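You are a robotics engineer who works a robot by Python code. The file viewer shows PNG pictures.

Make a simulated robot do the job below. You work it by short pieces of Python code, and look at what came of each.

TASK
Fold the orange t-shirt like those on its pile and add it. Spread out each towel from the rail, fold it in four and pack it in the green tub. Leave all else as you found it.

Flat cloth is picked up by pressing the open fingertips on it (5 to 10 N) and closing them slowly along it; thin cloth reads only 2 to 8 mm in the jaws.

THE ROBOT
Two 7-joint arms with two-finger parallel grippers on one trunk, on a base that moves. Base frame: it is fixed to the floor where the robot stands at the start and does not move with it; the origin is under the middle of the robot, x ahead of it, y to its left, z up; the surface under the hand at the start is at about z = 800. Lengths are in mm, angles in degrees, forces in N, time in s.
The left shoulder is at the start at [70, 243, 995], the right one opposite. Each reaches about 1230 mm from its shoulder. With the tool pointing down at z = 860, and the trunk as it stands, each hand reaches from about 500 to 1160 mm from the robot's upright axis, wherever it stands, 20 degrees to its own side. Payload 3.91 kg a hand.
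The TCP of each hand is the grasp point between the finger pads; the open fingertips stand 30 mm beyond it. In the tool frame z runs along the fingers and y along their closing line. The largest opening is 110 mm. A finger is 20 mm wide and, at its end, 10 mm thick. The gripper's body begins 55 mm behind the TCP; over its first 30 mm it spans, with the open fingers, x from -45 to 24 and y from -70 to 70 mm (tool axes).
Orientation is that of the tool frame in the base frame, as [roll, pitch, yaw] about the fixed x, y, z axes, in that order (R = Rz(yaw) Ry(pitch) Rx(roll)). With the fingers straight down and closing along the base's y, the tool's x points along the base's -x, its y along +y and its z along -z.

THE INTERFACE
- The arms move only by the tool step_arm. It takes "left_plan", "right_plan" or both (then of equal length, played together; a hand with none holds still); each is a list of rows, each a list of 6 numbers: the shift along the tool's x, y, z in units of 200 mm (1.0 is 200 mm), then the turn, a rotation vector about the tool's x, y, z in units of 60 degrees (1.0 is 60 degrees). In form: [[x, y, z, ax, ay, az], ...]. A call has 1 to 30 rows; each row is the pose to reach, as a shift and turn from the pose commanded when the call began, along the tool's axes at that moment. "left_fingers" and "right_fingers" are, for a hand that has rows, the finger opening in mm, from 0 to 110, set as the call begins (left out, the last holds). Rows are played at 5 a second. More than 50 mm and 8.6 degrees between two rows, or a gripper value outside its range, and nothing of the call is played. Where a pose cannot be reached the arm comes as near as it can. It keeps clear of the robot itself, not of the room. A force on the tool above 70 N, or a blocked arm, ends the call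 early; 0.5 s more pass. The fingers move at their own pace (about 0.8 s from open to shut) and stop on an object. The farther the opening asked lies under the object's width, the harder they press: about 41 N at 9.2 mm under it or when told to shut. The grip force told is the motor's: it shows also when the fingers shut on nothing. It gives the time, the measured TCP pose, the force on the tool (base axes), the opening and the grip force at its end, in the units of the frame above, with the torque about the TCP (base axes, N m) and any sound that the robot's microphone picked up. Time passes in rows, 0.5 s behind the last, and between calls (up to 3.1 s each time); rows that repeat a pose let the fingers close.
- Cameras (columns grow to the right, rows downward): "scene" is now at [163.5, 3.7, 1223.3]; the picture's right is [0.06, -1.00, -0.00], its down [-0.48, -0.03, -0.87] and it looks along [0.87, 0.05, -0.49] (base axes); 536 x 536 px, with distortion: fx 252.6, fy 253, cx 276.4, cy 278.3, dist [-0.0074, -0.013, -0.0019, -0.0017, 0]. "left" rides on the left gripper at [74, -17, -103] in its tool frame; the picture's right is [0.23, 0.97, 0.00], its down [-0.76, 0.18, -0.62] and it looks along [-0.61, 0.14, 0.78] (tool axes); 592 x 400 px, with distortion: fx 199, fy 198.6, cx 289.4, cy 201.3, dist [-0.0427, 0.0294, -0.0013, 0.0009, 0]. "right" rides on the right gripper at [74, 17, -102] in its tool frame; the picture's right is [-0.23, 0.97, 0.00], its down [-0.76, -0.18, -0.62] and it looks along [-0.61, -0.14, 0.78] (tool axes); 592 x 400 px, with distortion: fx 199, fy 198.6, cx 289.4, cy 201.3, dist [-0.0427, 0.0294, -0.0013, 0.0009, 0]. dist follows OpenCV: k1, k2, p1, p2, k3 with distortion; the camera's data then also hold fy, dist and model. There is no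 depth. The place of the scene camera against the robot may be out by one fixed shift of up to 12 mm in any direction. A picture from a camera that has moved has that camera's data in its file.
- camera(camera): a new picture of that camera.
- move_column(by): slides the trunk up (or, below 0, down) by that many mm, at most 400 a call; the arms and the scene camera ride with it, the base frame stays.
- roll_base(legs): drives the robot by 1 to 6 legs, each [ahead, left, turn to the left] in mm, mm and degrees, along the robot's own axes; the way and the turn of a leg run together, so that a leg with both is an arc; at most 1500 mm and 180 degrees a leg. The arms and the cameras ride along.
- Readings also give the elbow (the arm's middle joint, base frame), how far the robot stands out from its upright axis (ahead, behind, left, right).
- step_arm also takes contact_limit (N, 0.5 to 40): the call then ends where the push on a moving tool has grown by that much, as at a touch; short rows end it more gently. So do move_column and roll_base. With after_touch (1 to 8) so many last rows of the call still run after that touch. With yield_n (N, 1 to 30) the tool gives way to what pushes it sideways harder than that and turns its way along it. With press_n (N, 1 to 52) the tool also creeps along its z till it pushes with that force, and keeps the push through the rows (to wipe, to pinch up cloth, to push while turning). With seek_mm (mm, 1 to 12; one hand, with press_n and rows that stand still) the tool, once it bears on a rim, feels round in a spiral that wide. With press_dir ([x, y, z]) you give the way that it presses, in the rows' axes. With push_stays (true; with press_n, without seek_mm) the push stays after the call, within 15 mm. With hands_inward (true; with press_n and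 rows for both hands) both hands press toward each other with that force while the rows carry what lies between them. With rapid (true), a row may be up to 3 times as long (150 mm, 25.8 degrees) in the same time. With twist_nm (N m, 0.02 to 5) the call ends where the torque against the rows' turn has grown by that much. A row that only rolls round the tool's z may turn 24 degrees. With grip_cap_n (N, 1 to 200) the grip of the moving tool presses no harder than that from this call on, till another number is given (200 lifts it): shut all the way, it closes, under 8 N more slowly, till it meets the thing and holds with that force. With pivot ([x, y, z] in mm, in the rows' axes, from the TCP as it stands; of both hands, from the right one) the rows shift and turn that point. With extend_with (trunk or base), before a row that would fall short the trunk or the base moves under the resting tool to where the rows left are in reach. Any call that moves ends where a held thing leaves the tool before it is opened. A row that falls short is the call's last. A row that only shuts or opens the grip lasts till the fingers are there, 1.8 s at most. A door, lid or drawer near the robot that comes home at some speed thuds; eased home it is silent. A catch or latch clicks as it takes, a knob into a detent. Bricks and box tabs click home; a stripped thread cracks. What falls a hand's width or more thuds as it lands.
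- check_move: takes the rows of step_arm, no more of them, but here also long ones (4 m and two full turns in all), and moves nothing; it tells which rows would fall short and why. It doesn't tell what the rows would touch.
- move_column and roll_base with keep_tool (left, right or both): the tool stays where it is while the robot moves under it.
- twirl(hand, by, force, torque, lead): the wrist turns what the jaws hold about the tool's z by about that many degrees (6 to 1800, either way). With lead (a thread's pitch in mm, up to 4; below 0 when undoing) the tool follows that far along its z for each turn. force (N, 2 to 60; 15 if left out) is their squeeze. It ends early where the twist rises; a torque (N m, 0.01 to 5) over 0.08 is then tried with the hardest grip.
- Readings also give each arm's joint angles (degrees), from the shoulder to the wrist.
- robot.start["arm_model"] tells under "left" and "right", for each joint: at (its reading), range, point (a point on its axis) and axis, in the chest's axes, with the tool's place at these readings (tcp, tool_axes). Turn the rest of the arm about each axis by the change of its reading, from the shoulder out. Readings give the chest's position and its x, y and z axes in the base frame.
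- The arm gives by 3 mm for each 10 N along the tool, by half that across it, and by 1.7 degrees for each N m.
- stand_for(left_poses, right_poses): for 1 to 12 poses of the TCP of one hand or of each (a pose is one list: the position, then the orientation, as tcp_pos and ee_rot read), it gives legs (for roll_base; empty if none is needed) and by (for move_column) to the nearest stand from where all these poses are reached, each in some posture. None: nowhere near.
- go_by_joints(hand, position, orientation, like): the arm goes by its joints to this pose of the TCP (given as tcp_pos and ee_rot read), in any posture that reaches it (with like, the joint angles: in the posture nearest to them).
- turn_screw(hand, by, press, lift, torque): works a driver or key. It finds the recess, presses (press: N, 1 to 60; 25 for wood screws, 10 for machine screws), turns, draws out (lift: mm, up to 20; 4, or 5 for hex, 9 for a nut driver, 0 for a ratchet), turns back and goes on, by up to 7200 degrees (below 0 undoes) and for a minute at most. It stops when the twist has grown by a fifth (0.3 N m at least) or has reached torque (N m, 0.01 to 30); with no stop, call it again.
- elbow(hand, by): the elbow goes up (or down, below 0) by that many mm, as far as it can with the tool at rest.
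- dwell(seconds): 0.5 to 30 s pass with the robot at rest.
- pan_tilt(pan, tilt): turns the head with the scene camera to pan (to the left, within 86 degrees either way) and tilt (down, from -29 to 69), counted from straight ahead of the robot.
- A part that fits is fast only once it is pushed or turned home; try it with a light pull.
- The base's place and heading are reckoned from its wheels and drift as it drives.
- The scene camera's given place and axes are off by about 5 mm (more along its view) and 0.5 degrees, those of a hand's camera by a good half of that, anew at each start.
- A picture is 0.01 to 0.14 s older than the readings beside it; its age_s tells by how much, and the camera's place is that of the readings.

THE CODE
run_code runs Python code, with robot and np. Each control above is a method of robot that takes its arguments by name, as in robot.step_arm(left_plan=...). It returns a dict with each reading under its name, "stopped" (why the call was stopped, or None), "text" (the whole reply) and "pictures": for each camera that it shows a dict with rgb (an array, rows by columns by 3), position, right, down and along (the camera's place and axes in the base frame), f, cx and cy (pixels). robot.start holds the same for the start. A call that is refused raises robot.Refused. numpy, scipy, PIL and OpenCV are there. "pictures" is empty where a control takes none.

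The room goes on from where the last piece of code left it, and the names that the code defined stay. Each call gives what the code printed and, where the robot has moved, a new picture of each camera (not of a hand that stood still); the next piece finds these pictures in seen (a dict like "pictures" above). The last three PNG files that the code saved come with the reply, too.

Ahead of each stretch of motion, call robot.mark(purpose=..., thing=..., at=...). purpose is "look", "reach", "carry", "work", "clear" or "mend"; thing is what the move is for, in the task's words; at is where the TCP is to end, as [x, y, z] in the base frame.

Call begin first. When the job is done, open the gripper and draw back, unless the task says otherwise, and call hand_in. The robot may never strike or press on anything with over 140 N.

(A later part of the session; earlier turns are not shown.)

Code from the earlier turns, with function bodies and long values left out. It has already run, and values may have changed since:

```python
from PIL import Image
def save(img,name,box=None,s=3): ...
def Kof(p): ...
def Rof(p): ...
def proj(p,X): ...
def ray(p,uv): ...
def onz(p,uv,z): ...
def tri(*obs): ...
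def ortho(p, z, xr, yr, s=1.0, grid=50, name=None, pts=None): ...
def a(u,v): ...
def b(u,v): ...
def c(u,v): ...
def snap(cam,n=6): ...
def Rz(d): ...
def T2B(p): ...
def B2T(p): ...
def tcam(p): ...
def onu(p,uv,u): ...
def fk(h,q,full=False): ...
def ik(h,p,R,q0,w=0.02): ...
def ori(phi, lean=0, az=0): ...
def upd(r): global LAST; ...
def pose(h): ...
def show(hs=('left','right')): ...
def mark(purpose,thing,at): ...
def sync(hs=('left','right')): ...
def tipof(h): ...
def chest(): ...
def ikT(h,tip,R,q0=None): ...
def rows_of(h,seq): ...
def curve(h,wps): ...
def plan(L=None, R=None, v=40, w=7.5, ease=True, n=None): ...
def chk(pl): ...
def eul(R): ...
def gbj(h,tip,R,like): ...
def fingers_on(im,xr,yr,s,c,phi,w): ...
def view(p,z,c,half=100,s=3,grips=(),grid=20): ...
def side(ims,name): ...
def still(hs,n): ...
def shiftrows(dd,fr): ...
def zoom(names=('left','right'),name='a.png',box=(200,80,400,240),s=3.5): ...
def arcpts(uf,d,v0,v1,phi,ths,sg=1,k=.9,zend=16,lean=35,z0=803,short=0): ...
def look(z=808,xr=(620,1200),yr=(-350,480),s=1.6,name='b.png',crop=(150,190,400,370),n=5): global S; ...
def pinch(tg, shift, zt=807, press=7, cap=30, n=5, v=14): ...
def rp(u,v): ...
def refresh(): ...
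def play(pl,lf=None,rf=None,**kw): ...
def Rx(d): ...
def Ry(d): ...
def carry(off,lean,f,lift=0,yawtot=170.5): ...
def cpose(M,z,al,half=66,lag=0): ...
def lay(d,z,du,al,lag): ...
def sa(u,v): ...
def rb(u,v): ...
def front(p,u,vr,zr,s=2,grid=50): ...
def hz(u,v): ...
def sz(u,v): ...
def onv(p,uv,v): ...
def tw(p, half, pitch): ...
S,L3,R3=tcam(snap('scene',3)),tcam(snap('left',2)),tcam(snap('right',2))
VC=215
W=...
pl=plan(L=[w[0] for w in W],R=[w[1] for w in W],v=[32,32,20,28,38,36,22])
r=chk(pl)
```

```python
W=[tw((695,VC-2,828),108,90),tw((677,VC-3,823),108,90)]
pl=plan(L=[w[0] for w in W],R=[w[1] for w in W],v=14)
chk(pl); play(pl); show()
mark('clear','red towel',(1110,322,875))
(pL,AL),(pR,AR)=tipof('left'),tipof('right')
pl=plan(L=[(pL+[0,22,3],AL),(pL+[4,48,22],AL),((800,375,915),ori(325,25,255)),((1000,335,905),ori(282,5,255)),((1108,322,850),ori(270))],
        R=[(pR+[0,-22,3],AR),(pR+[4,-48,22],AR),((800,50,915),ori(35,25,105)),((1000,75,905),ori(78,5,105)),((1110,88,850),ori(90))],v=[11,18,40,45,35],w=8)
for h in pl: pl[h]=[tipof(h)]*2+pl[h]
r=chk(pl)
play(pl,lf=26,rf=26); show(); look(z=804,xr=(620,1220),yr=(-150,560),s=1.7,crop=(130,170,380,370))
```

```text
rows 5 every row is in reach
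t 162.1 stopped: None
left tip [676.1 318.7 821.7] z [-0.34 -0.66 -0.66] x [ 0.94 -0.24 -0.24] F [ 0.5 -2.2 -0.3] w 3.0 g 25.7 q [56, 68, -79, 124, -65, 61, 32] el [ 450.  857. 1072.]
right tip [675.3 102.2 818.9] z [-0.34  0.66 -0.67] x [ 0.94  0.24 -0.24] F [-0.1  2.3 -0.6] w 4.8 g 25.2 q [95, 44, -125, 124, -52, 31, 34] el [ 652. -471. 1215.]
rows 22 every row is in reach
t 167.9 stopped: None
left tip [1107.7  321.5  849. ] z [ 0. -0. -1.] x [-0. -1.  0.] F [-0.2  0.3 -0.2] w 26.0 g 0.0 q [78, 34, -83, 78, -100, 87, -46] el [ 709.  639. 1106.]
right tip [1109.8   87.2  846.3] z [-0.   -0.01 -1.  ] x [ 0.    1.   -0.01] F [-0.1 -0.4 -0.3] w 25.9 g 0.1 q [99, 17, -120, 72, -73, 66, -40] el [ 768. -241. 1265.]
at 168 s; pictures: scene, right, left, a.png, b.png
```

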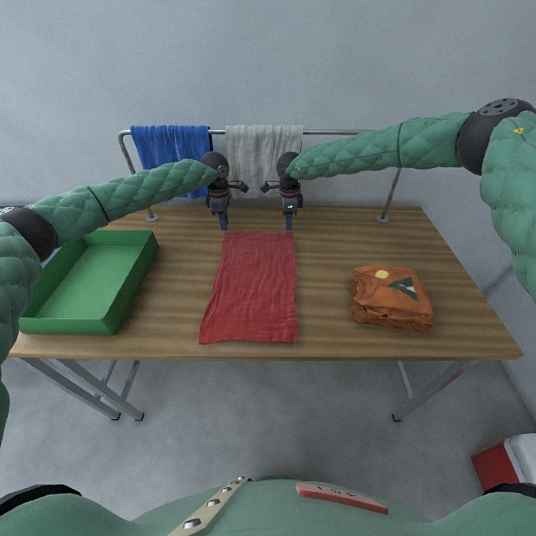

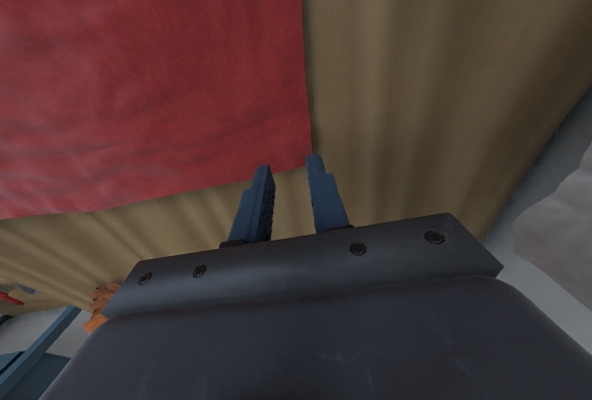

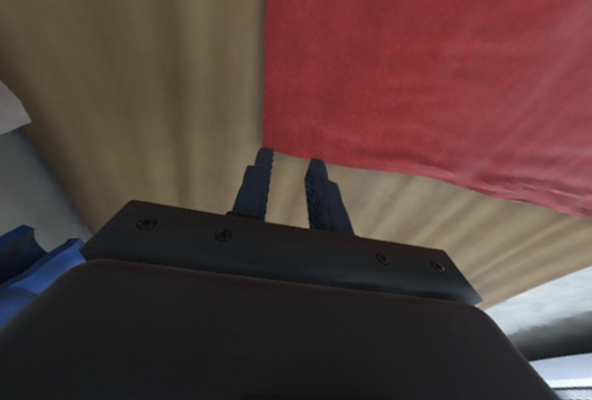

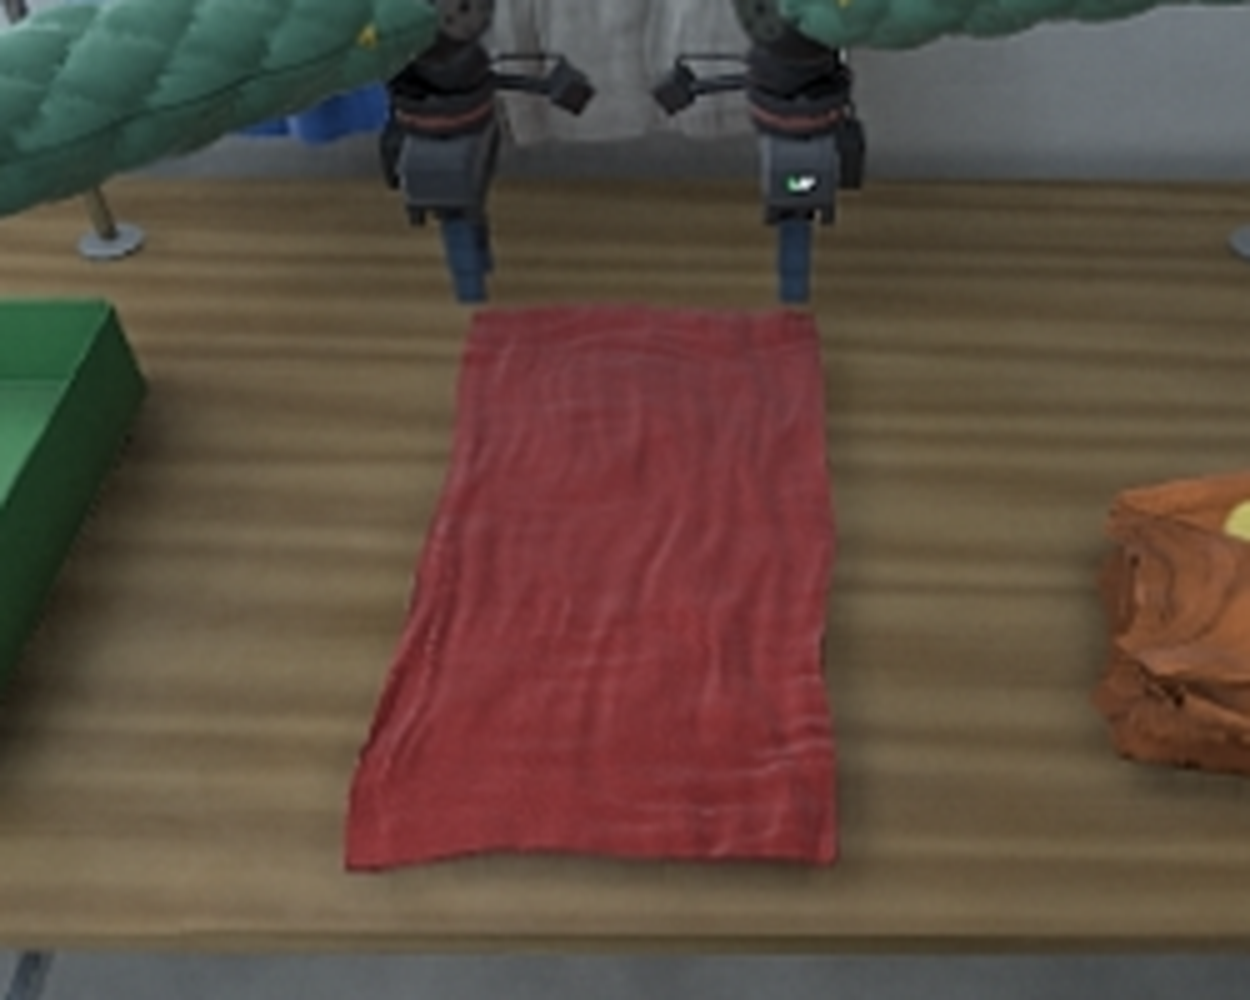

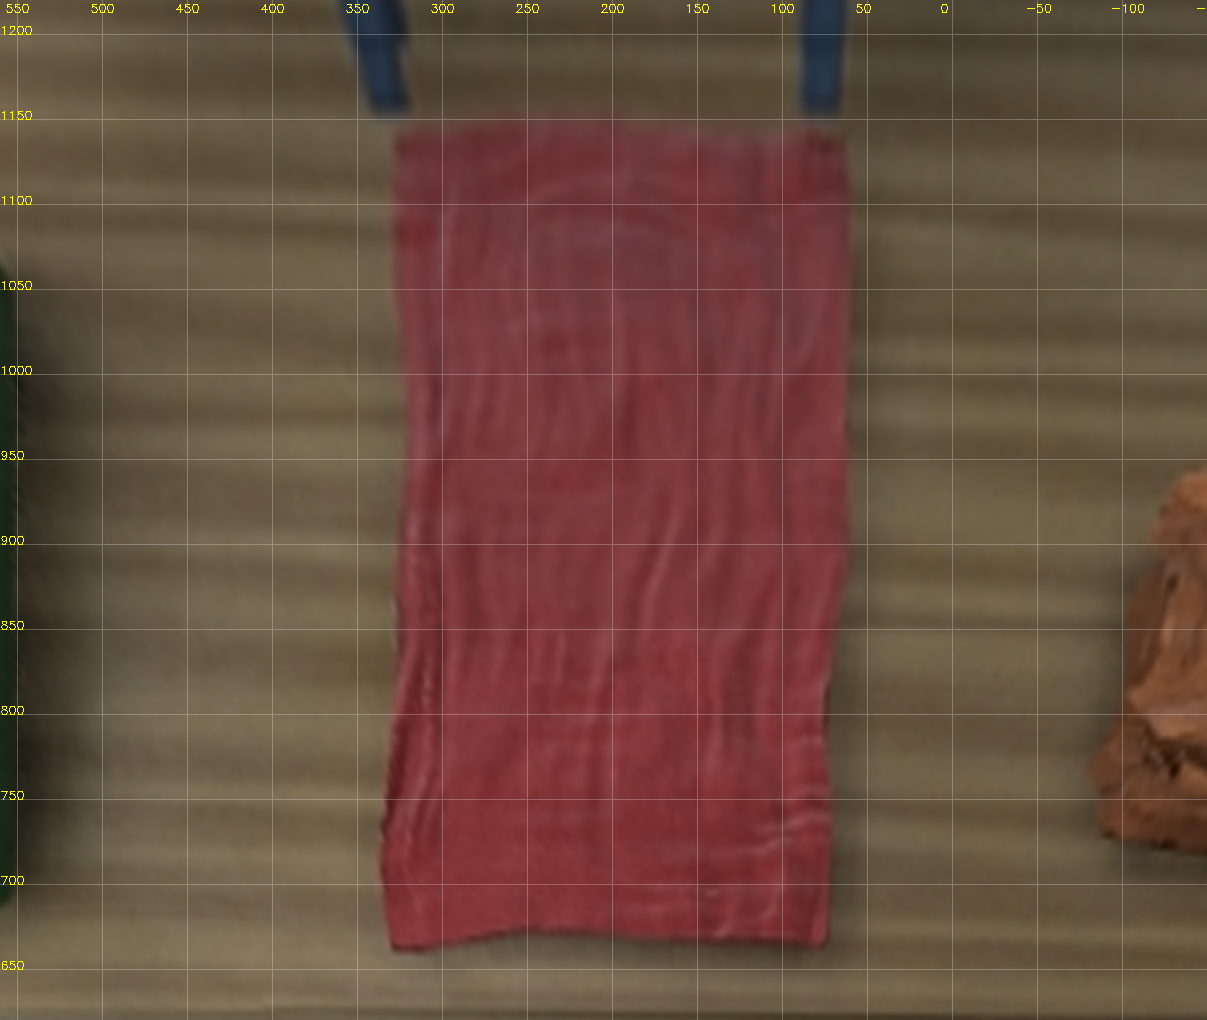

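```python
L3,R3=tcam(snap('left',2)),tcam(snap('right',2))
side([view(L3,805,(1100,300),70,4.8,[((1119,314),270,30)]),view(R3,805,(1100,95),70,4.8,[((1117,80),90,30)])],'a.png')
```

```text
at 168 s; pictures: a.png
```

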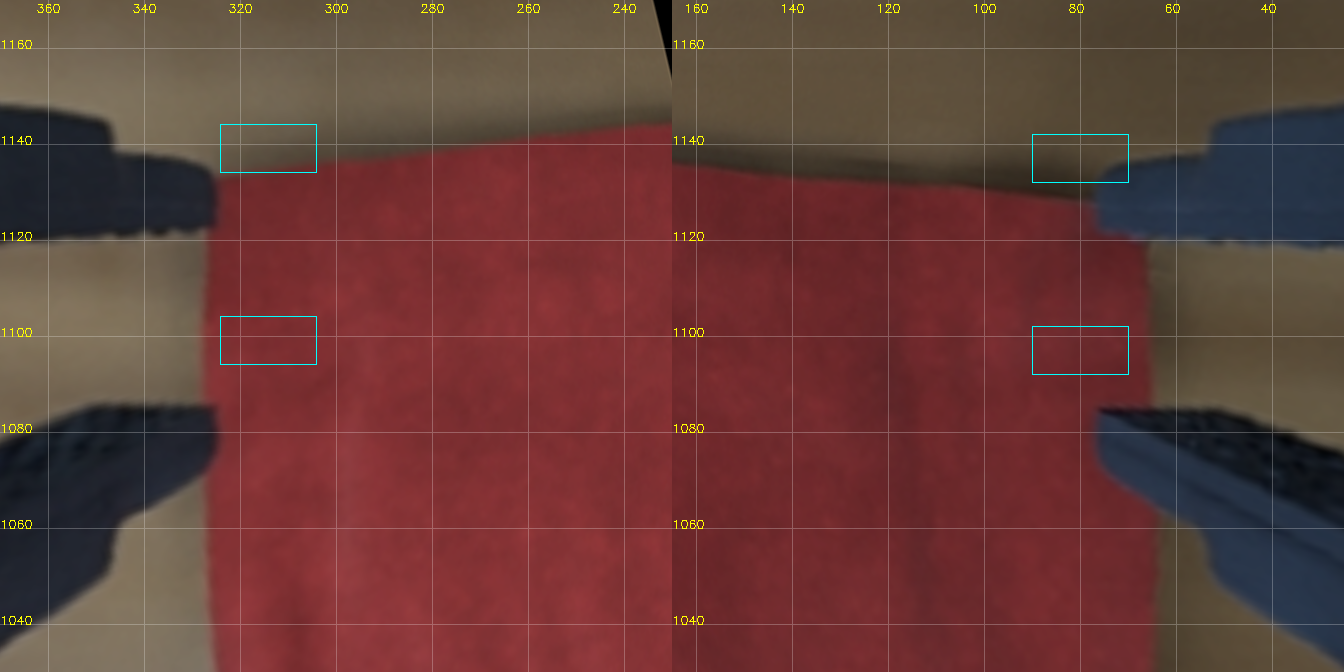

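```python
def pinch(tg,shift,zt=808,press=7,cap=30,n=4,v=14,w=None):
    pl=plan(L=[((*tg['left'][:2],zt),tg['left'][2])] if 'left' in tg else None,R=[((*tg['right'][:2],zt),tg['right'][2])] if 'right' in tg else None,v=v)
    play(pl,lf=w if 'left' in tg else None,rf=w if 'right' in tg else None)
    play(still(tuple(tg),n),press_n=press); show(tuple(tg))
    play(shiftrows(shift,[.3,.55,.8,1,1,1]),lf=0 if 'left' in tg else None,rf=0 if 'right' in tg else None,press_n=press,grip_cap_n=cap); show(tuple(tg))
mark('reach','red towel',(1116,311,833))
pinch({'left':(1116,311,ori(270)),'right':(1109,81,ori(90))},{'left':(-11,0,0),'right':(-11,0,0)},w=30)
zoom()
```

```text
t 170.5 stopped: None
left tip [1115.8  310.4  803.8] z [-0. -0. -1.] x [-0. -1.  0.] F [0.1 0.4 6.6] w 30.0 g 0.0 q [76, 32, -84, 74, -102, 84, -48] el [ 715.  620. 1085.]
right tip [1108.3   79.5  802.2] z [-0.   -0.01 -1.  ] x [ 0.    1.   -0.01] F [-1.9 -0.3  7.4] w 29.8 g 0.4 q [96, 16, -122, 71, -74, 64, -41] el [ 771. -237. 1240.]
t 172.2 stopped: None
left tip [1105.   310.6  803.9] z [-0. -0. -1.] x [ 0. -1.  0.] F [ 2.1 -0.2  6.4] w 4.3 g 25.6 q [76, 32, -84, 76, -102, 85, -46] el [ 710.  628. 1085.]
right tip [1098.3   80.   802.5] z [ 0.01 -0.01 -1.  ] x [ 0.    1.   -0.01] F [ 1.2 -1.   6.7] w 0.0 g 22.5 q [97, 17, -122, 73, -74, 63, -39] el [ 768. -244. 1245.]
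at 172 s; pictures: scene, right, left, a.png
```

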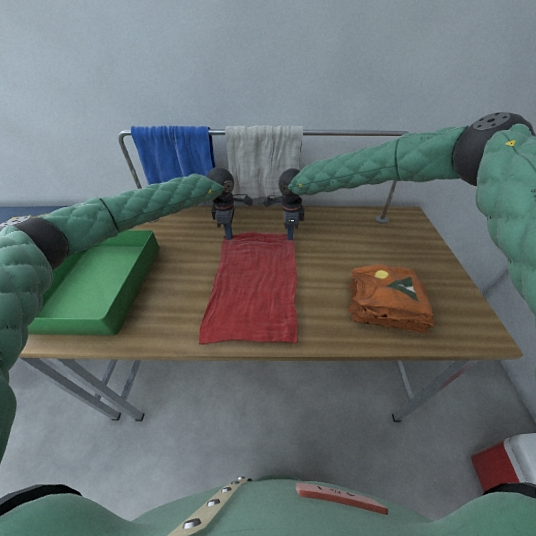

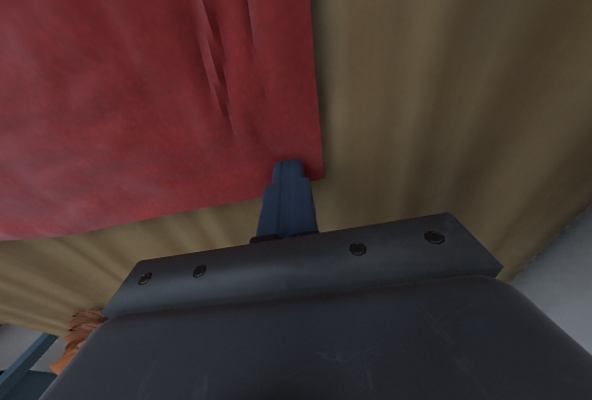

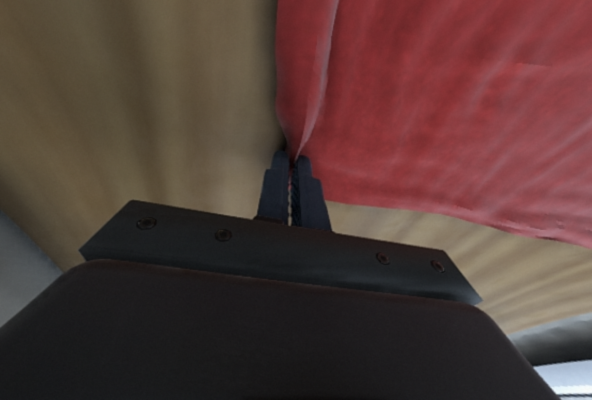

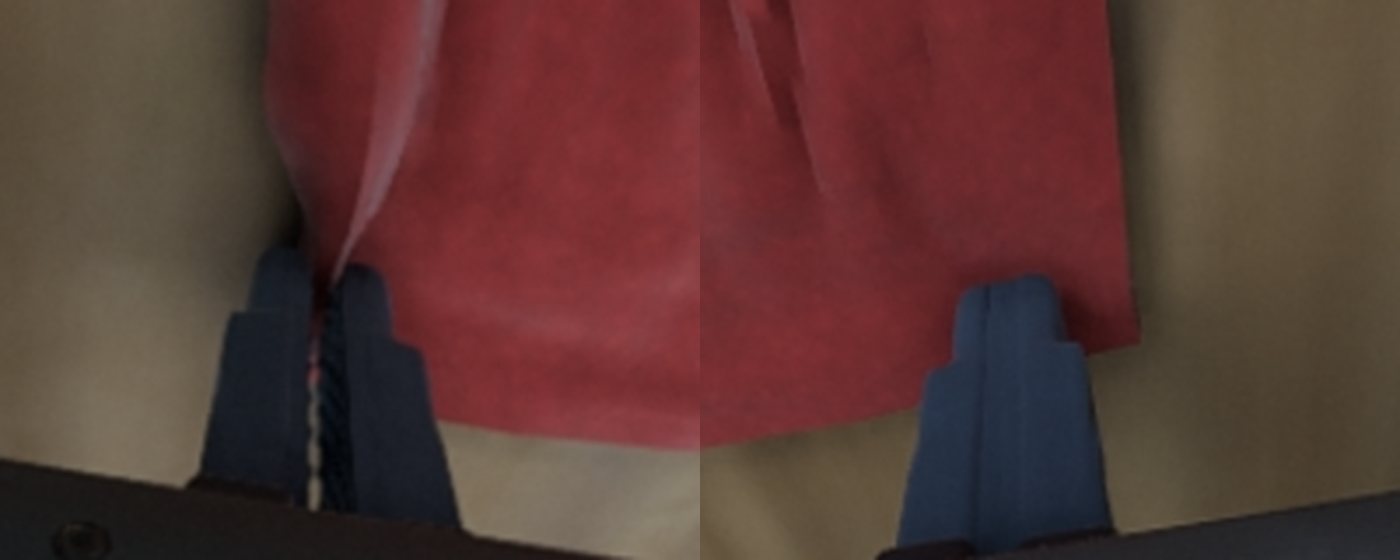

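```python
R3=tcam(snap('right',2))
e=onz(R3,[(325,178),(320,100),(312,20)],805); print(e.round(1))
mark('mend','red towel',(1105,81,834))
RRr=ori(90,6,180)
ue=e[0,0]+1
uc=ue+2-20
pl=plan(R=[((1098,80,812),ori(90)),((uc,81,816),RRr),((uc,81,816),RRr),((uc,81,807),RRr)],v=[8,8,8,8],ease=False)
play({'right':pl['right'][:2]})
play({'right':pl['right'][2:]+[pl['right'][-1]]},rf=40)
play(still(('right',),4),press_n=8); show(('right',))
zoom(('right',),'b.png')
play(shiftrows({'right':(-14,0,-1.5)},[.3,.55,.8,1,1,1]),rf=0,press_n=8,grip_cap_n=30); show()
zoom()
```

```text
[[1122.7   69.   805. ]
 [1126.5  124.5  805. ]
 [1127.5  160.8  805. ]]
t 174.8 stopped: None
right tip [1105.3   80.7  803.8] z [-0.1  -0.01 -1.  ] x [ 0.    1.   -0.01] F [ 0.3 -1.5  7.7] w 40.0 g 0.1 q [95, 15, -120, 67, -70, 70, -45] el [ 774. -228. 1228.]
t 176.2 stopped: None
left tip [1104.8  310.7  803.9] z [-0. -0. -1.] x [ 0. -1.  0.] F [ 1.1 -0.3  6.4] w 4.3 g 26.2 q [76, 32, -84, 76, -102, 85, -46] el [ 710.  628. 1085.]
right tip [1092.1   79.9  802.2] z [-0.1  -0.01 -0.99] x [ 0.    1.   -0.01] F [ 1.4 -0.2  7.4] w 0.0 g 5.5 q [95, 16, -120, 70, -70, 69, -43] el [ 772. -237. 1231.]
at 176 s; pictures: scene, right, b.png, a.png
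```

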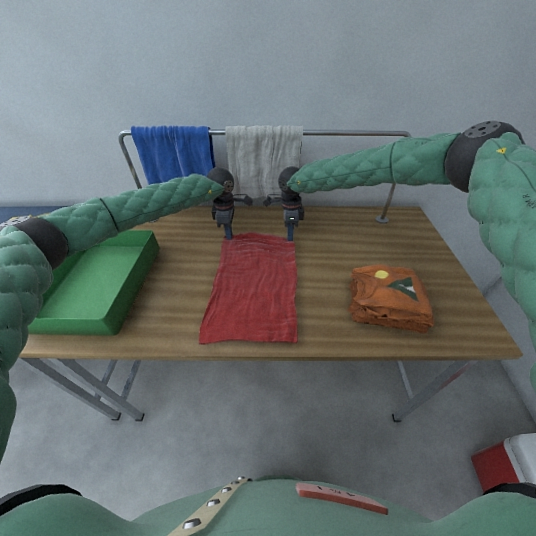

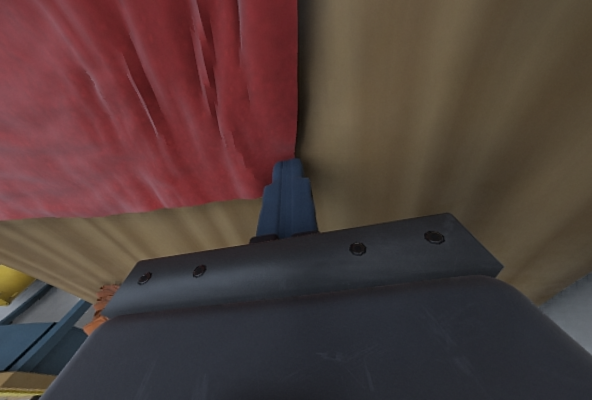

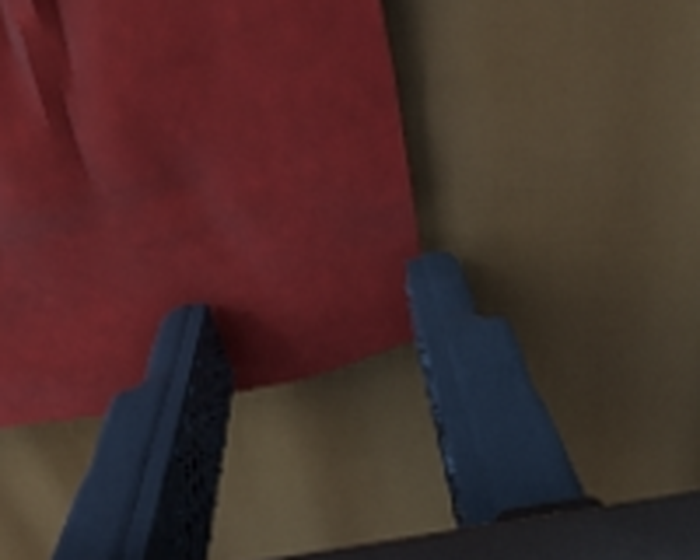

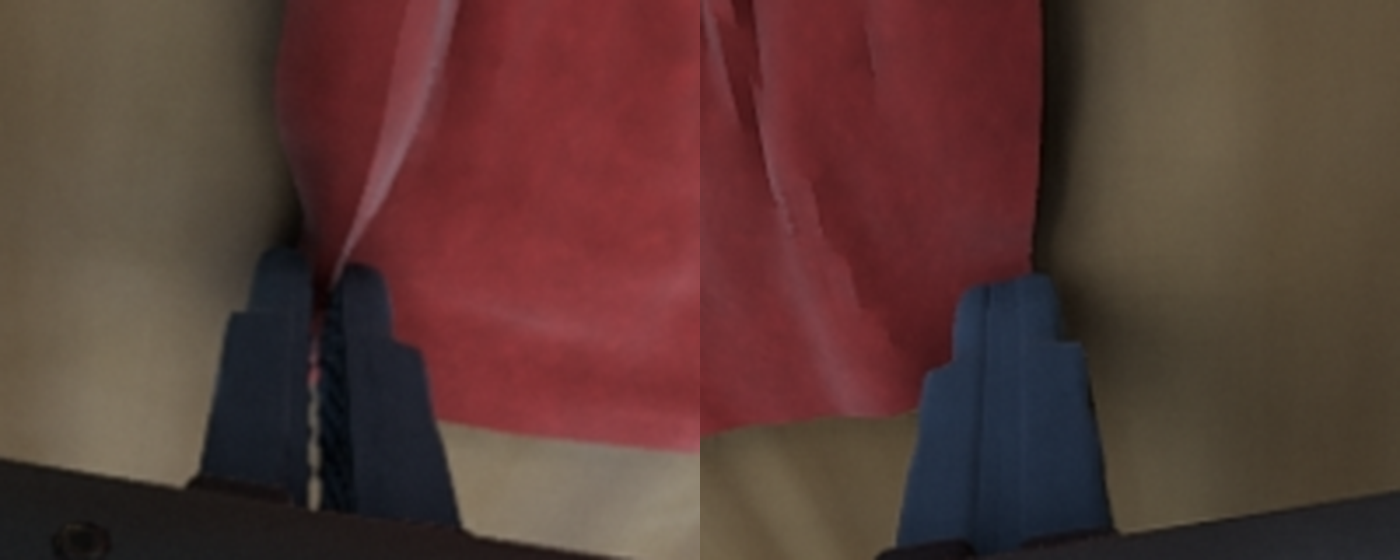

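```python
play(plan(R=[((1092,80,812),RRr),((1092,81,822),ori(90))],v=10,ease=False))
play(still(('right',),2),rf=46); show()
R3=tcam(snap('right',2))
side([view(R3,805,(1085,100),70,4.8,[((1090,81),90,46)])],'a.png')
```

```text
t 178.3 stopped: None
left tip [1104.5  310.7  803.8] z [-0.01 -0.   -1.  ] x [ 0. -1.  0.] F [-1.3 -0.1  7. ] w 4.3 g 26.4 q [76, 32, -84, 76, -102, 85, -46] el [ 710.  628. 1085.]
right tip [1090.5   81.3  819.2] z [-0. -0. -1.] x [ 0.  1. -0.] F [-0.3 -0.3 -0.5] w 46.2 g 0.1 q [98, 18, -121, 75, -74, 64, -38] el [ 765. -252. 1253.]
at 178 s; pictures: scene, right, a.png
```

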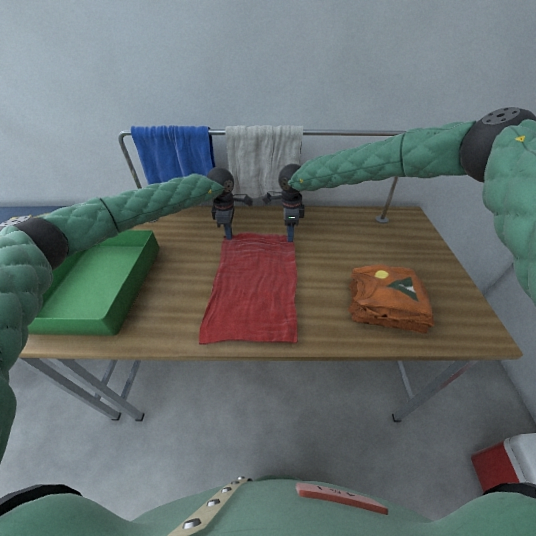

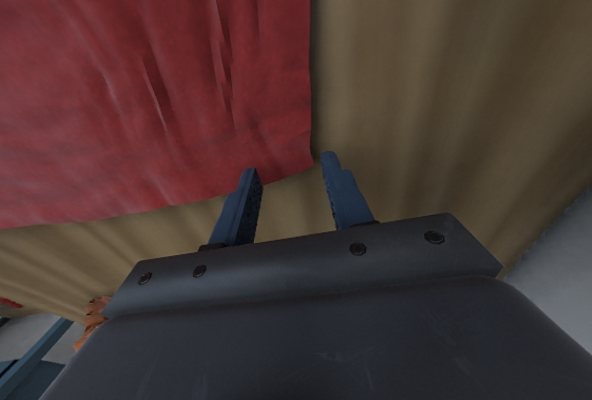

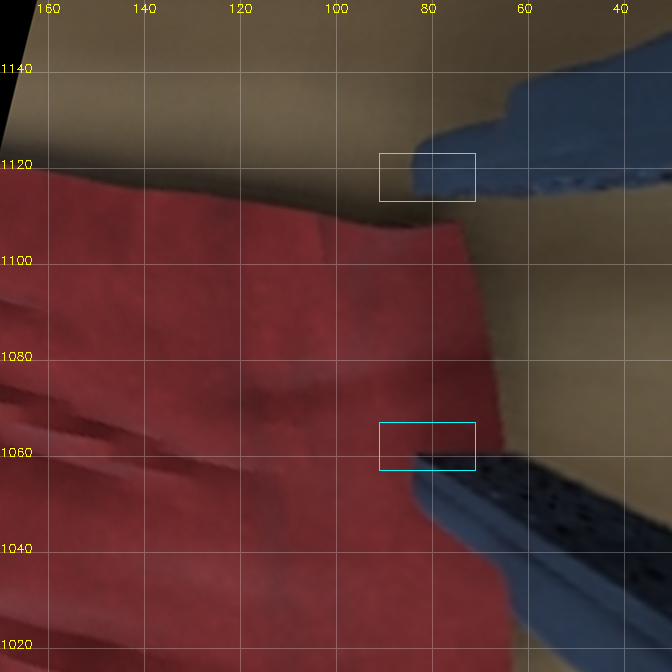

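```python
play(plan(R=[((1079,85,809),ori(90))],v=8,ease=False))
play(still(('right',),4),press_n=10); show(('right',))
play(shiftrows({'right':(-8,0,0)},[.15,.3,.45,.6,.75,.9,1,1,1]),rf=0,press_n=10,grip_cap_n=7.5); show(('right',))
zoom(('right',))
```

```text
t 180.3 stopped: None
right tip [1077.6   84.9  802.1] z [-0.01 -0.   -1.  ] x [ 0.  1. -0.] F [-2.9 -1.1 11.8] w 46.2 g 0.0 q [97, 18, -122, 76, -76, 63, -37] el [ 767. -253. 1246.]
t 182.6 stopped: None
right tip [1070.6   85.3  802.2] z [ 0.   -0.01 -1.  ] x [ 0.    1.   -0.01] F [-1.  -0.5 10.7] w 17.5 g 3.5 q [98, 18, -122, 78, -76, 63, -36] el [ 765. -255. 1250.]
at 183 s; pictures: scene, right, a.png
```

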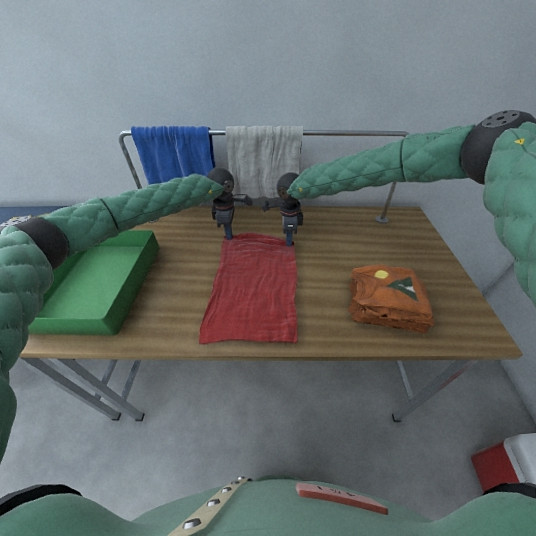

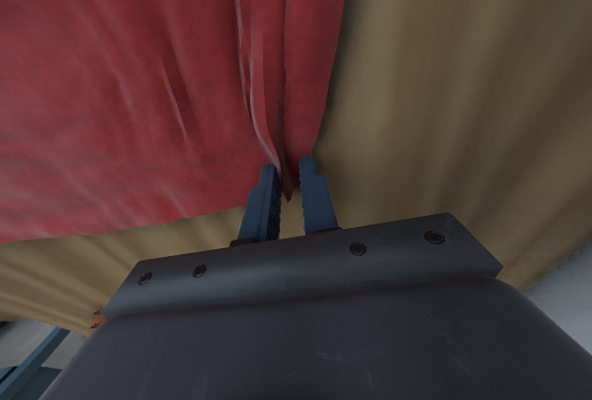

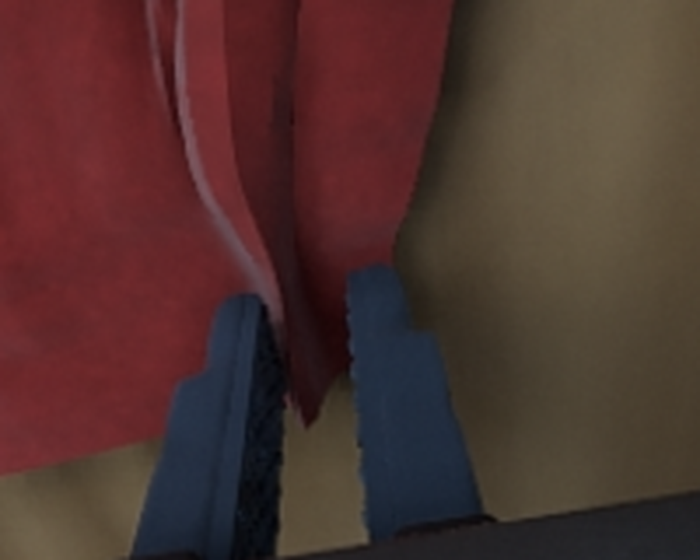

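```python
play(still(('right',),3),rf=0,press_n=7,grip_cap_n=30); show()
def foldpts(u0,u1,v0,v1,phi,lean,zend=822,z0=804,az=0):
    d=abs(u1-u0)/2; out=[]
    for f,hh,ln in [(.05,.16,0),(.17,.48,0),(.34,.80,.1),(.5,.91,.25),(.66,.77,.45),(.83,.42,.72),(.95,.13,.92),(1,0,1)]:
        out.append(((u0+(u1-u0)*f,v0+(v1-v0)*min(1,2*f),z0+hh*d+(zend-z0)*f*f),ori(phi,lean*ln,az)))
    return out
for ln in (42,35,28):
    A=foldpts(1104,698,311,317,270,ln); B=foldpts(1070,722,85,86,90,ln)
    A2=A+[((660,317,830),ori(270,ln,0))]; B2=B+[((675,86,830),ori(90,ln,0))]
    print(ln,robot.check_move(left_plan=rows_of('left',A2),right_plan=rows_of('right',B2))['text'])
    print(ikT('left',*A2[-1]),ikT('right',*B2[-1]))
```

```text
t 183.5 stopped: None
left tip [1104.5  310.7  803.8] z [-0. -0. -1.] x [ 0. -1.  0.] F [-1.1  0.1  7.5] w 4.3 g 26.2 q [76, 32, -84, 76, -102, 85, -46] el [ 711.  627. 1084.]
right tip [1070.1   85.5  803.4] z [-0.   -0.01 -1.  ] x [-0.    1.   -0.01] F [-2.  -0.6  8.6] w 6.0 g 25.8 q [98, 18, -122, 78, -76, 63, -36] el [ 765. -255. 1250.]
42 left hand would fall short: row 7, 8, 9 (row 7: joint 4 at its end (1 is at the shoulder); short by 26.0 mm and 3.0 degrees; the last pose is in reach with the trunk moved by 100.0 mm; with extend_with the robot looks for a place from which the rows are in reach)
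(array([  98.93658451,   38.58176811, -140.87246642,  141.        ,
       -161.        ,   78.61102883,   34.97595708]), np.float64(78.7888084362649), np.float64(3.19371939443287)) (array([  68.05409074,   33.35871419, -103.62785325,  141.        ,
       -160.9999974 ,  103.18751352,   16.09863781]), np.float64(18.031409597406928), np.float64(1.1938739351789034))
35 left hand would fall short: row 8, 9 (row 8: joint 4 at its end (1 is at the shoulder); short by 32.0 mm and 3.0 degrees; the last pose is in reach with the trunk moved by 100.0 mm; with extend_with the robot looks for a place from which the rows are in reach)
(array([  59.09039887,   55.09281967,  -91.01768113,  141.        ,
       -153.21165262,   88.09594053,   -1.11540142]), np.float64(68.76288673020699), np.float64(4.0500301461172565)) (array([  74.6866758 ,   33.57772754, -106.01760779,  141.        ,
       -149.51403626,   97.73692885,   19.58057069]), np.float64(11.631195279736504), np.float64(0.8540076643171106))
28 left hand would fall short: row 9 (row 9: joint 4 at its end (1 is at the shoulder); short by 38.0 mm and 0.0 degrees; the last pose is in reach with the trunk moved by 100.0 mm; with extend_with the robot looks for a place from which the rows are in reach)
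(array([  62.28077644,   55.76493336,  -90.27961488,  141.        ,
       -142.08350888,   87.64179254,   -2.56857403]), np.float64(54.61082624727571), np.float64(4.177720860833539)) (array([  87.10145956,   31.87487456, -114.69111544,  141.        ,
       -138.28425279,   87.47673468,   26.10770649]), np.float64(1.9307347591656392), np.float64(0.159678671373719))
at 184 s; pictures: scene, right
```

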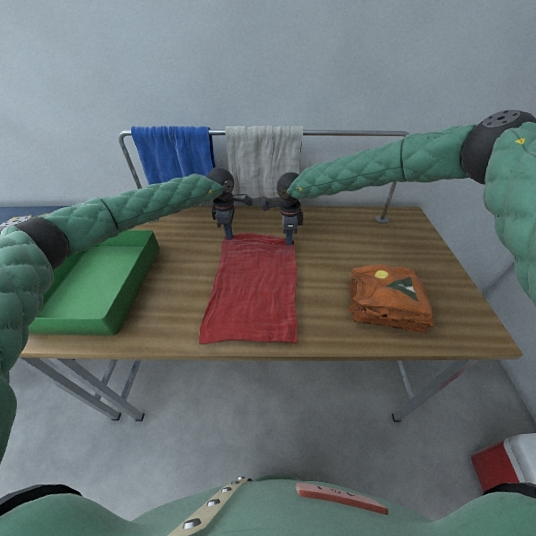

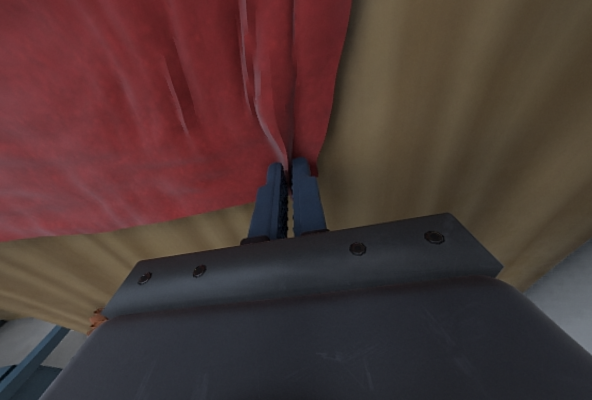

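```python
mark('work','red towel',(680,317,845))
pl=plan(L=[((1088,311,826),ori(270)),((1040,312,855),ori(270)),((975,314,862),ori(270))],R=[((1058,85,822),ori(90)),((1018,85,843),ori(90)),((962,86,846),ori(90))],v=28)
play(pl)
r=upd(robot.move_column(by=120)); sync(); show()
A=foldpts(1104,698,311,317,270,40)[3:]; B=foldpts(1070,722,85,86,90,40)[3:]
pl=plan(L=A,R=B,v=[30,32,32,28,16])
r=chk(pl)
print(robot.check_move(left_plan=rows_of('left',A+[((660,317,830),ori(270,40,0))]),right_plan=rows_of('right',B+[((672,86,830),ori(90,40,0))]))['text'])
if 'every row' in r['text']:
    play(pl); show(); look(z=808,xr=(600,1100),yr=(-100,500),s=2,crop=(130,170,380,370))
```

```text
t 187.6 stopped: None
left tip [975.3 314.3 977.6] z [-0. -0. -1.] x [-0. -1.  0.] F [ 0.2 -0.6  0.2] w 4.3 g 26.0 q [76, 43, -83, 100, -101, 89, -33] el [ 658.  711. 1222.]
right tip [962.5  85.8 961.2] z [ 0.   -0.01 -1.  ] x [-0.    1.   -0.01] F [-0.2  0.3  0. ] w 4.6 g 25.9 q [104, 24, -124, 97, -80, 61, -23] el [ 741. -304. 1425.]
rows 14 left hand would fall short: row 11, 12, 13, 14 (row 11: joint 5 at its end (1 is at the shoulder); short by 6.0 mm and 1.0 degrees; another posture of the arm reaches the last pose; with extend_with the robot looks for a place from which the rows are in reach)
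left hand would fall short: row 4, 5, 6 (row 4: joint 5 at its end (1 is at the shoulder); short by 7.0 mm and 1.0 degrees; another posture of the arm reaches the last pose; with extend_with the robot looks for a place from which the rows are in reach)
at 188 s; pictures: scene, right, left
```

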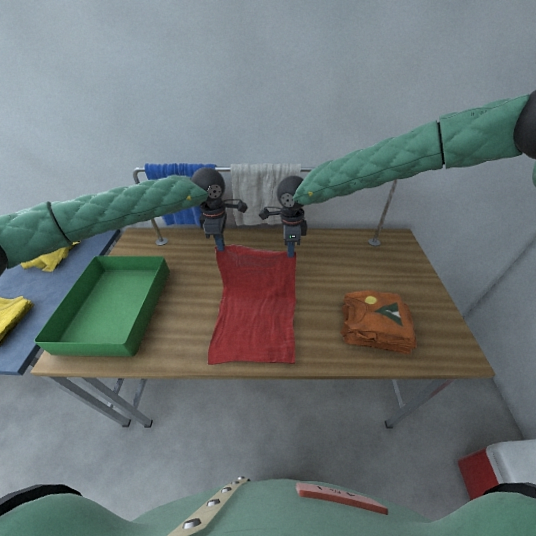

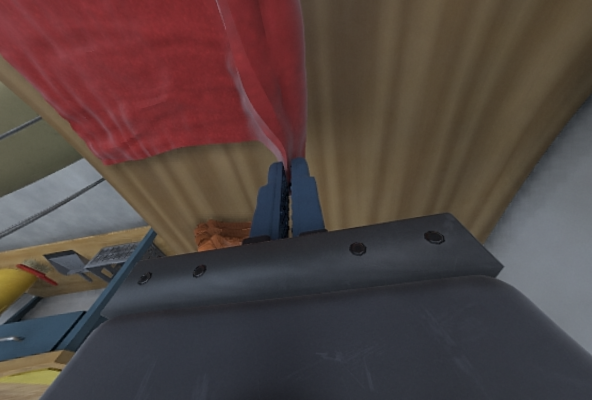

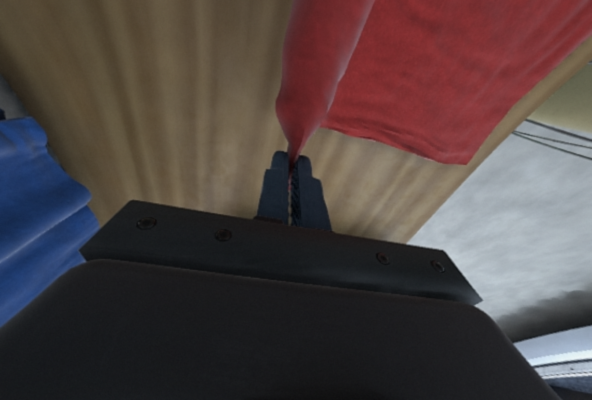

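```python
for ln in (36,32,28,24,20):
    A=foldpts(1104,698,311,317,270,ln,zend=820)[3:]; B=foldpts(1070,722,85,86,90,36,zend=820)[3:]
    t=robot.check_move(left_plan=rows_of('left',A+[((660,317,828),ori(270,ln,0))]),right_plan=rows_of('right',B+[((672,86,828),ori(90,36,0))]))['text']; print(ln,t[:150])
    if 'every row' in t: break
pl=plan(L=A,R=B,v=[30,32,32,28,16])
r=chk(pl)
if 'every row' in r['text']:
    play(pl); show(); look(z=808,xr=(600,1100),yr=(-100,500),s=2,crop=(150,230,370,400))
```

```text
36 left hand would fall short: row 5, 6 (row 5: joint 5 at its end (1 is at the shoulder); short by 20.0 mm and 2.0 degrees; another posture of the arm r
32 left hand would fall short: row 6 (row 6: joint 5 at its end (1 is at the shoulder); short by 15.0 mm and 0.0 degrees; another posture of the arm reac
28 every row is in reach
rows 14 every row is in reach
t 191.3 stopped: None
left tip [696.8 316.4 821.2] z [ 0.47  0.   -0.88] x [ 0. -1.  0.] F [ 0.3 -0.7  0.2] w 4.2 g 25.7 q [55, 56, -97, 137, -159, 80, 1] el [ 517.  799. 1125.]
right tip [721.1  86.4 820.8] z [ 0.58  0.   -0.81] x [-0.  1.  0.] F [-0.3  0.7 -0.1] w 4.4 g 24.4 q [86, 24, -132, 130, -157, 81, 37] el [ 746. -312. 1262.]
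at 191 s; pictures: scene, right, left, a.png, b.png
```

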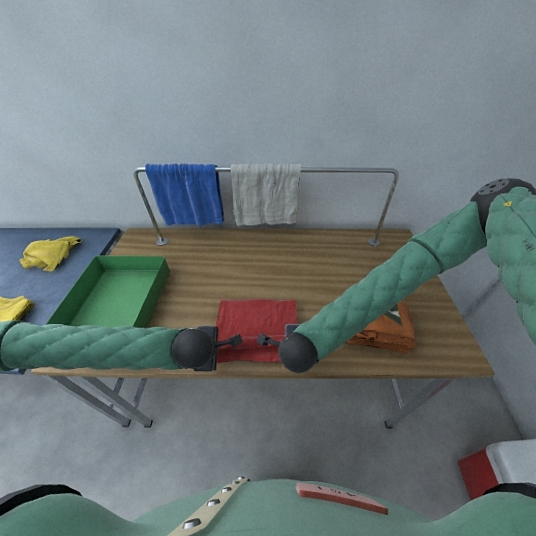

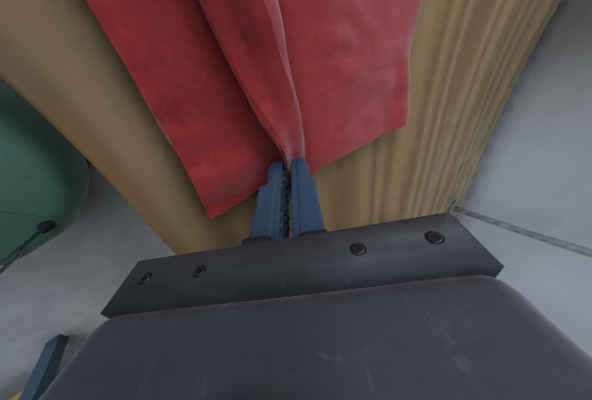

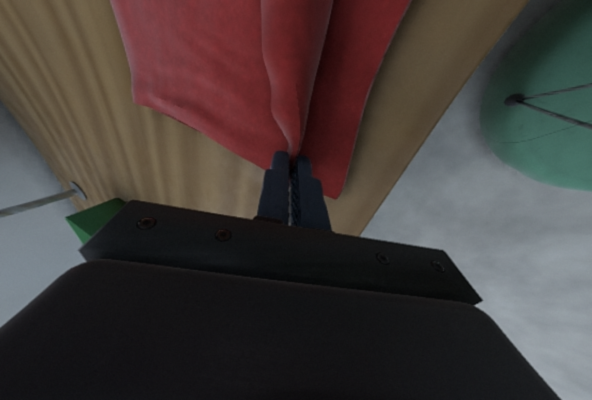

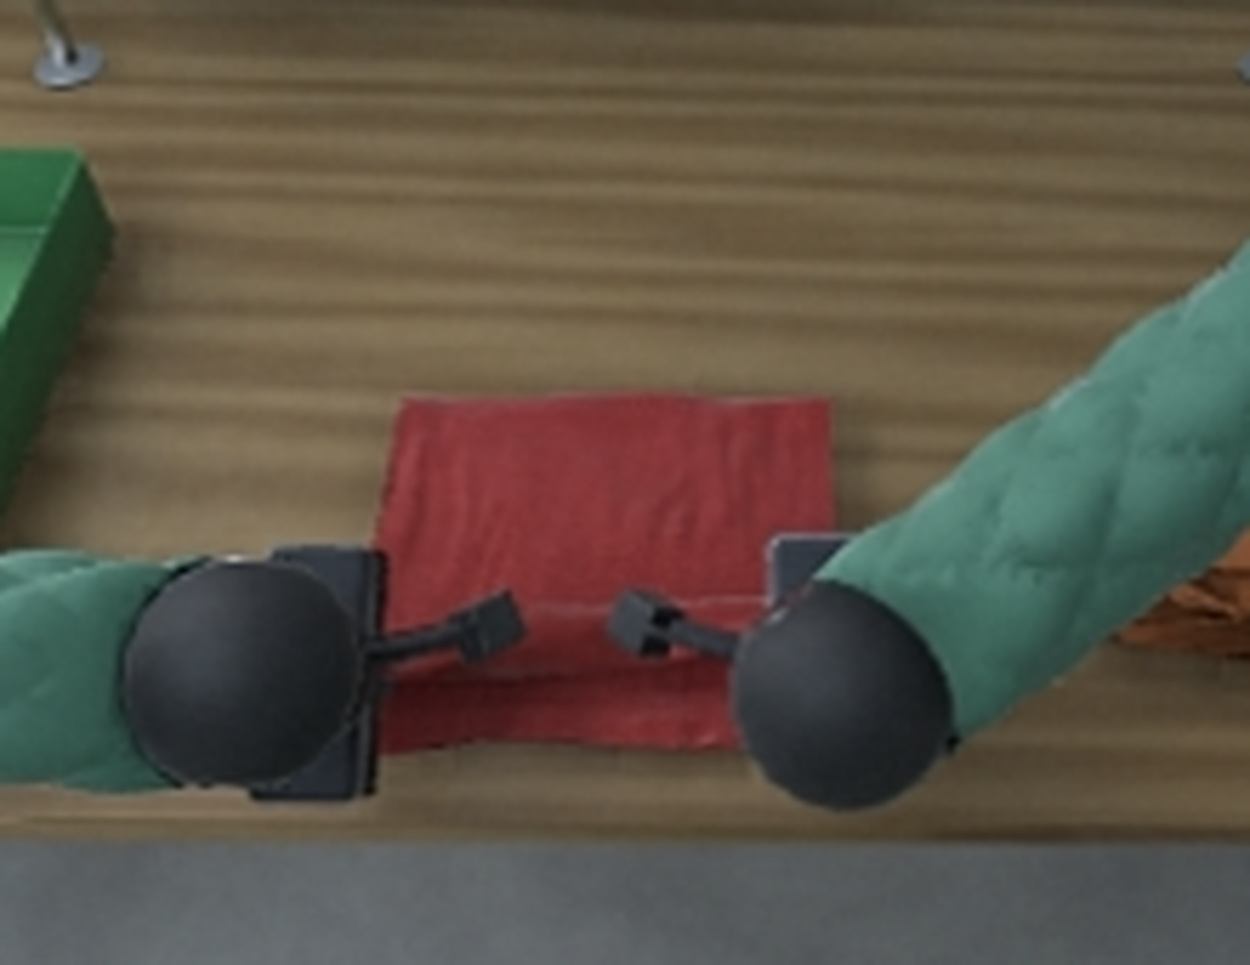

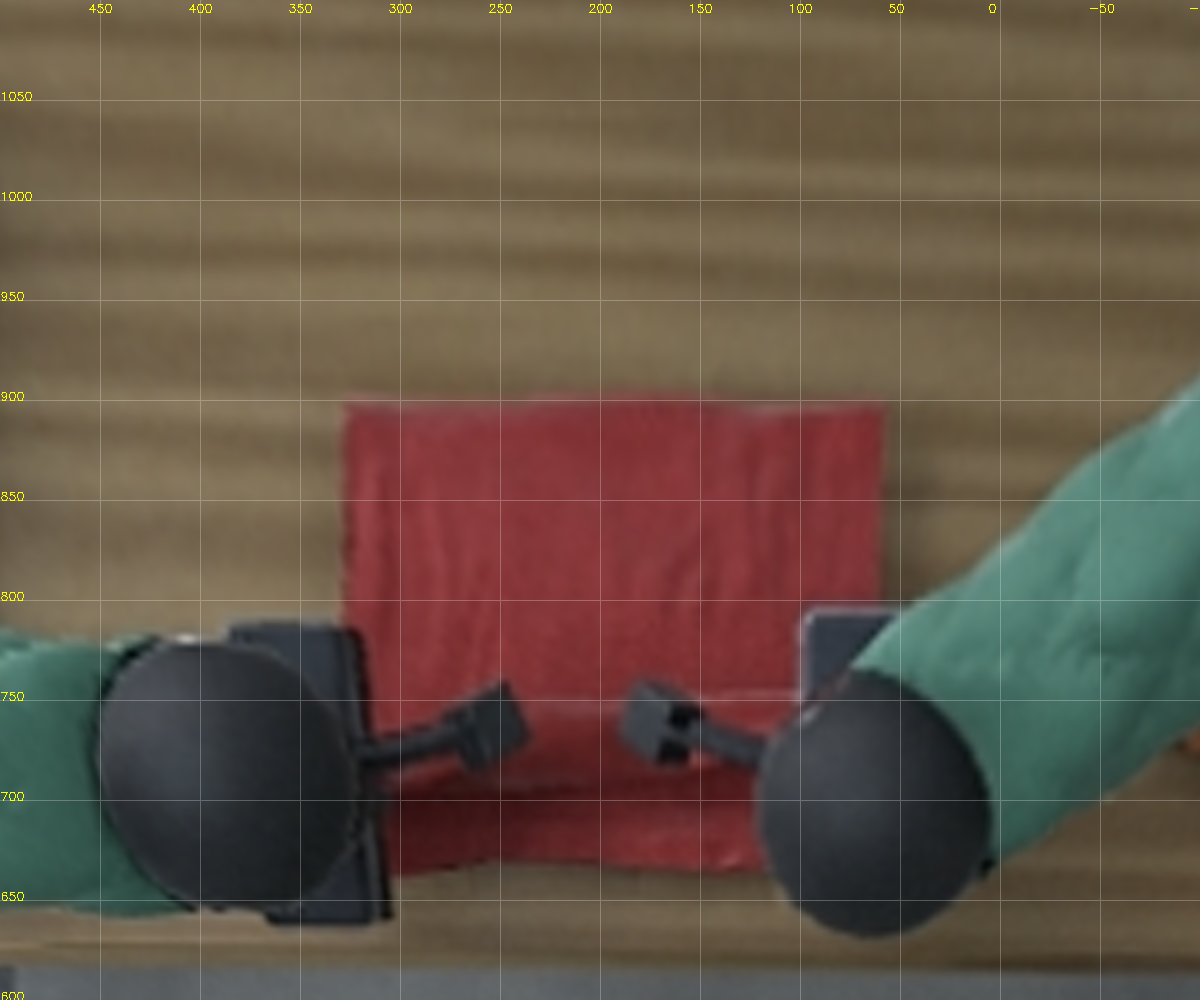

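```python
mark('clear','red towel',(865,85,900))
(pL,AL),(pR,AR)=tipof('left'),tipof('right')
pl=plan(L=[((662,317,826),AL),((668,312,868),ori(262,14,0)),((790,225,915),ori(215,0,0)),((868,110,890),ori(180))],
        R=[((674,86,826),AR),((668,82,868),ori(98,18,0)),((675,60,900),ori(145,0,0)),((682,65,890),ori(180))],v=[14,22,40,35],w=8)
for h in pl: pl[h]=[tipof(h)]*2+pl[h]
r=chk(pl)
if 'every row' in r['text']:
    play(pl,lf=30,rf=32); show(); look(z=808,xr=(600,1100),yr=(-100,500),s=2,crop=(150,230,370,400))
    L3,R3=tcam(snap('left',2)),tcam(snap('right',2))
    side([view(L3,808,(850,120),100,3.4),view(R3,808,(720,120),100,3.4)],'c.png')
```

```text
rows 21 every row is in reach
t 197.1 stopped: None
left tip [867.6 108.9 891.1] z [ 0. -0. -1.] x [-1. -0.  0.] F [0.1 0.1 0.1] w 30.2 g 0.1 q [77, 28, -97, 105, -105, 81, -100] el [ 732.  586. 1207.]
right tip [680.2  65.4 890.8] z [-0.    0.01 -1.  ] x [-1. -0.  0.] F [-0.1 -0.5 -0.3] w 32.5 g 0.0 q [99, 30, -127, 130, -107, 60, -78] el [ 724. -362. 1372.]
at 197 s; pictures: scene, right, left, a.png, b.png, c.png
```

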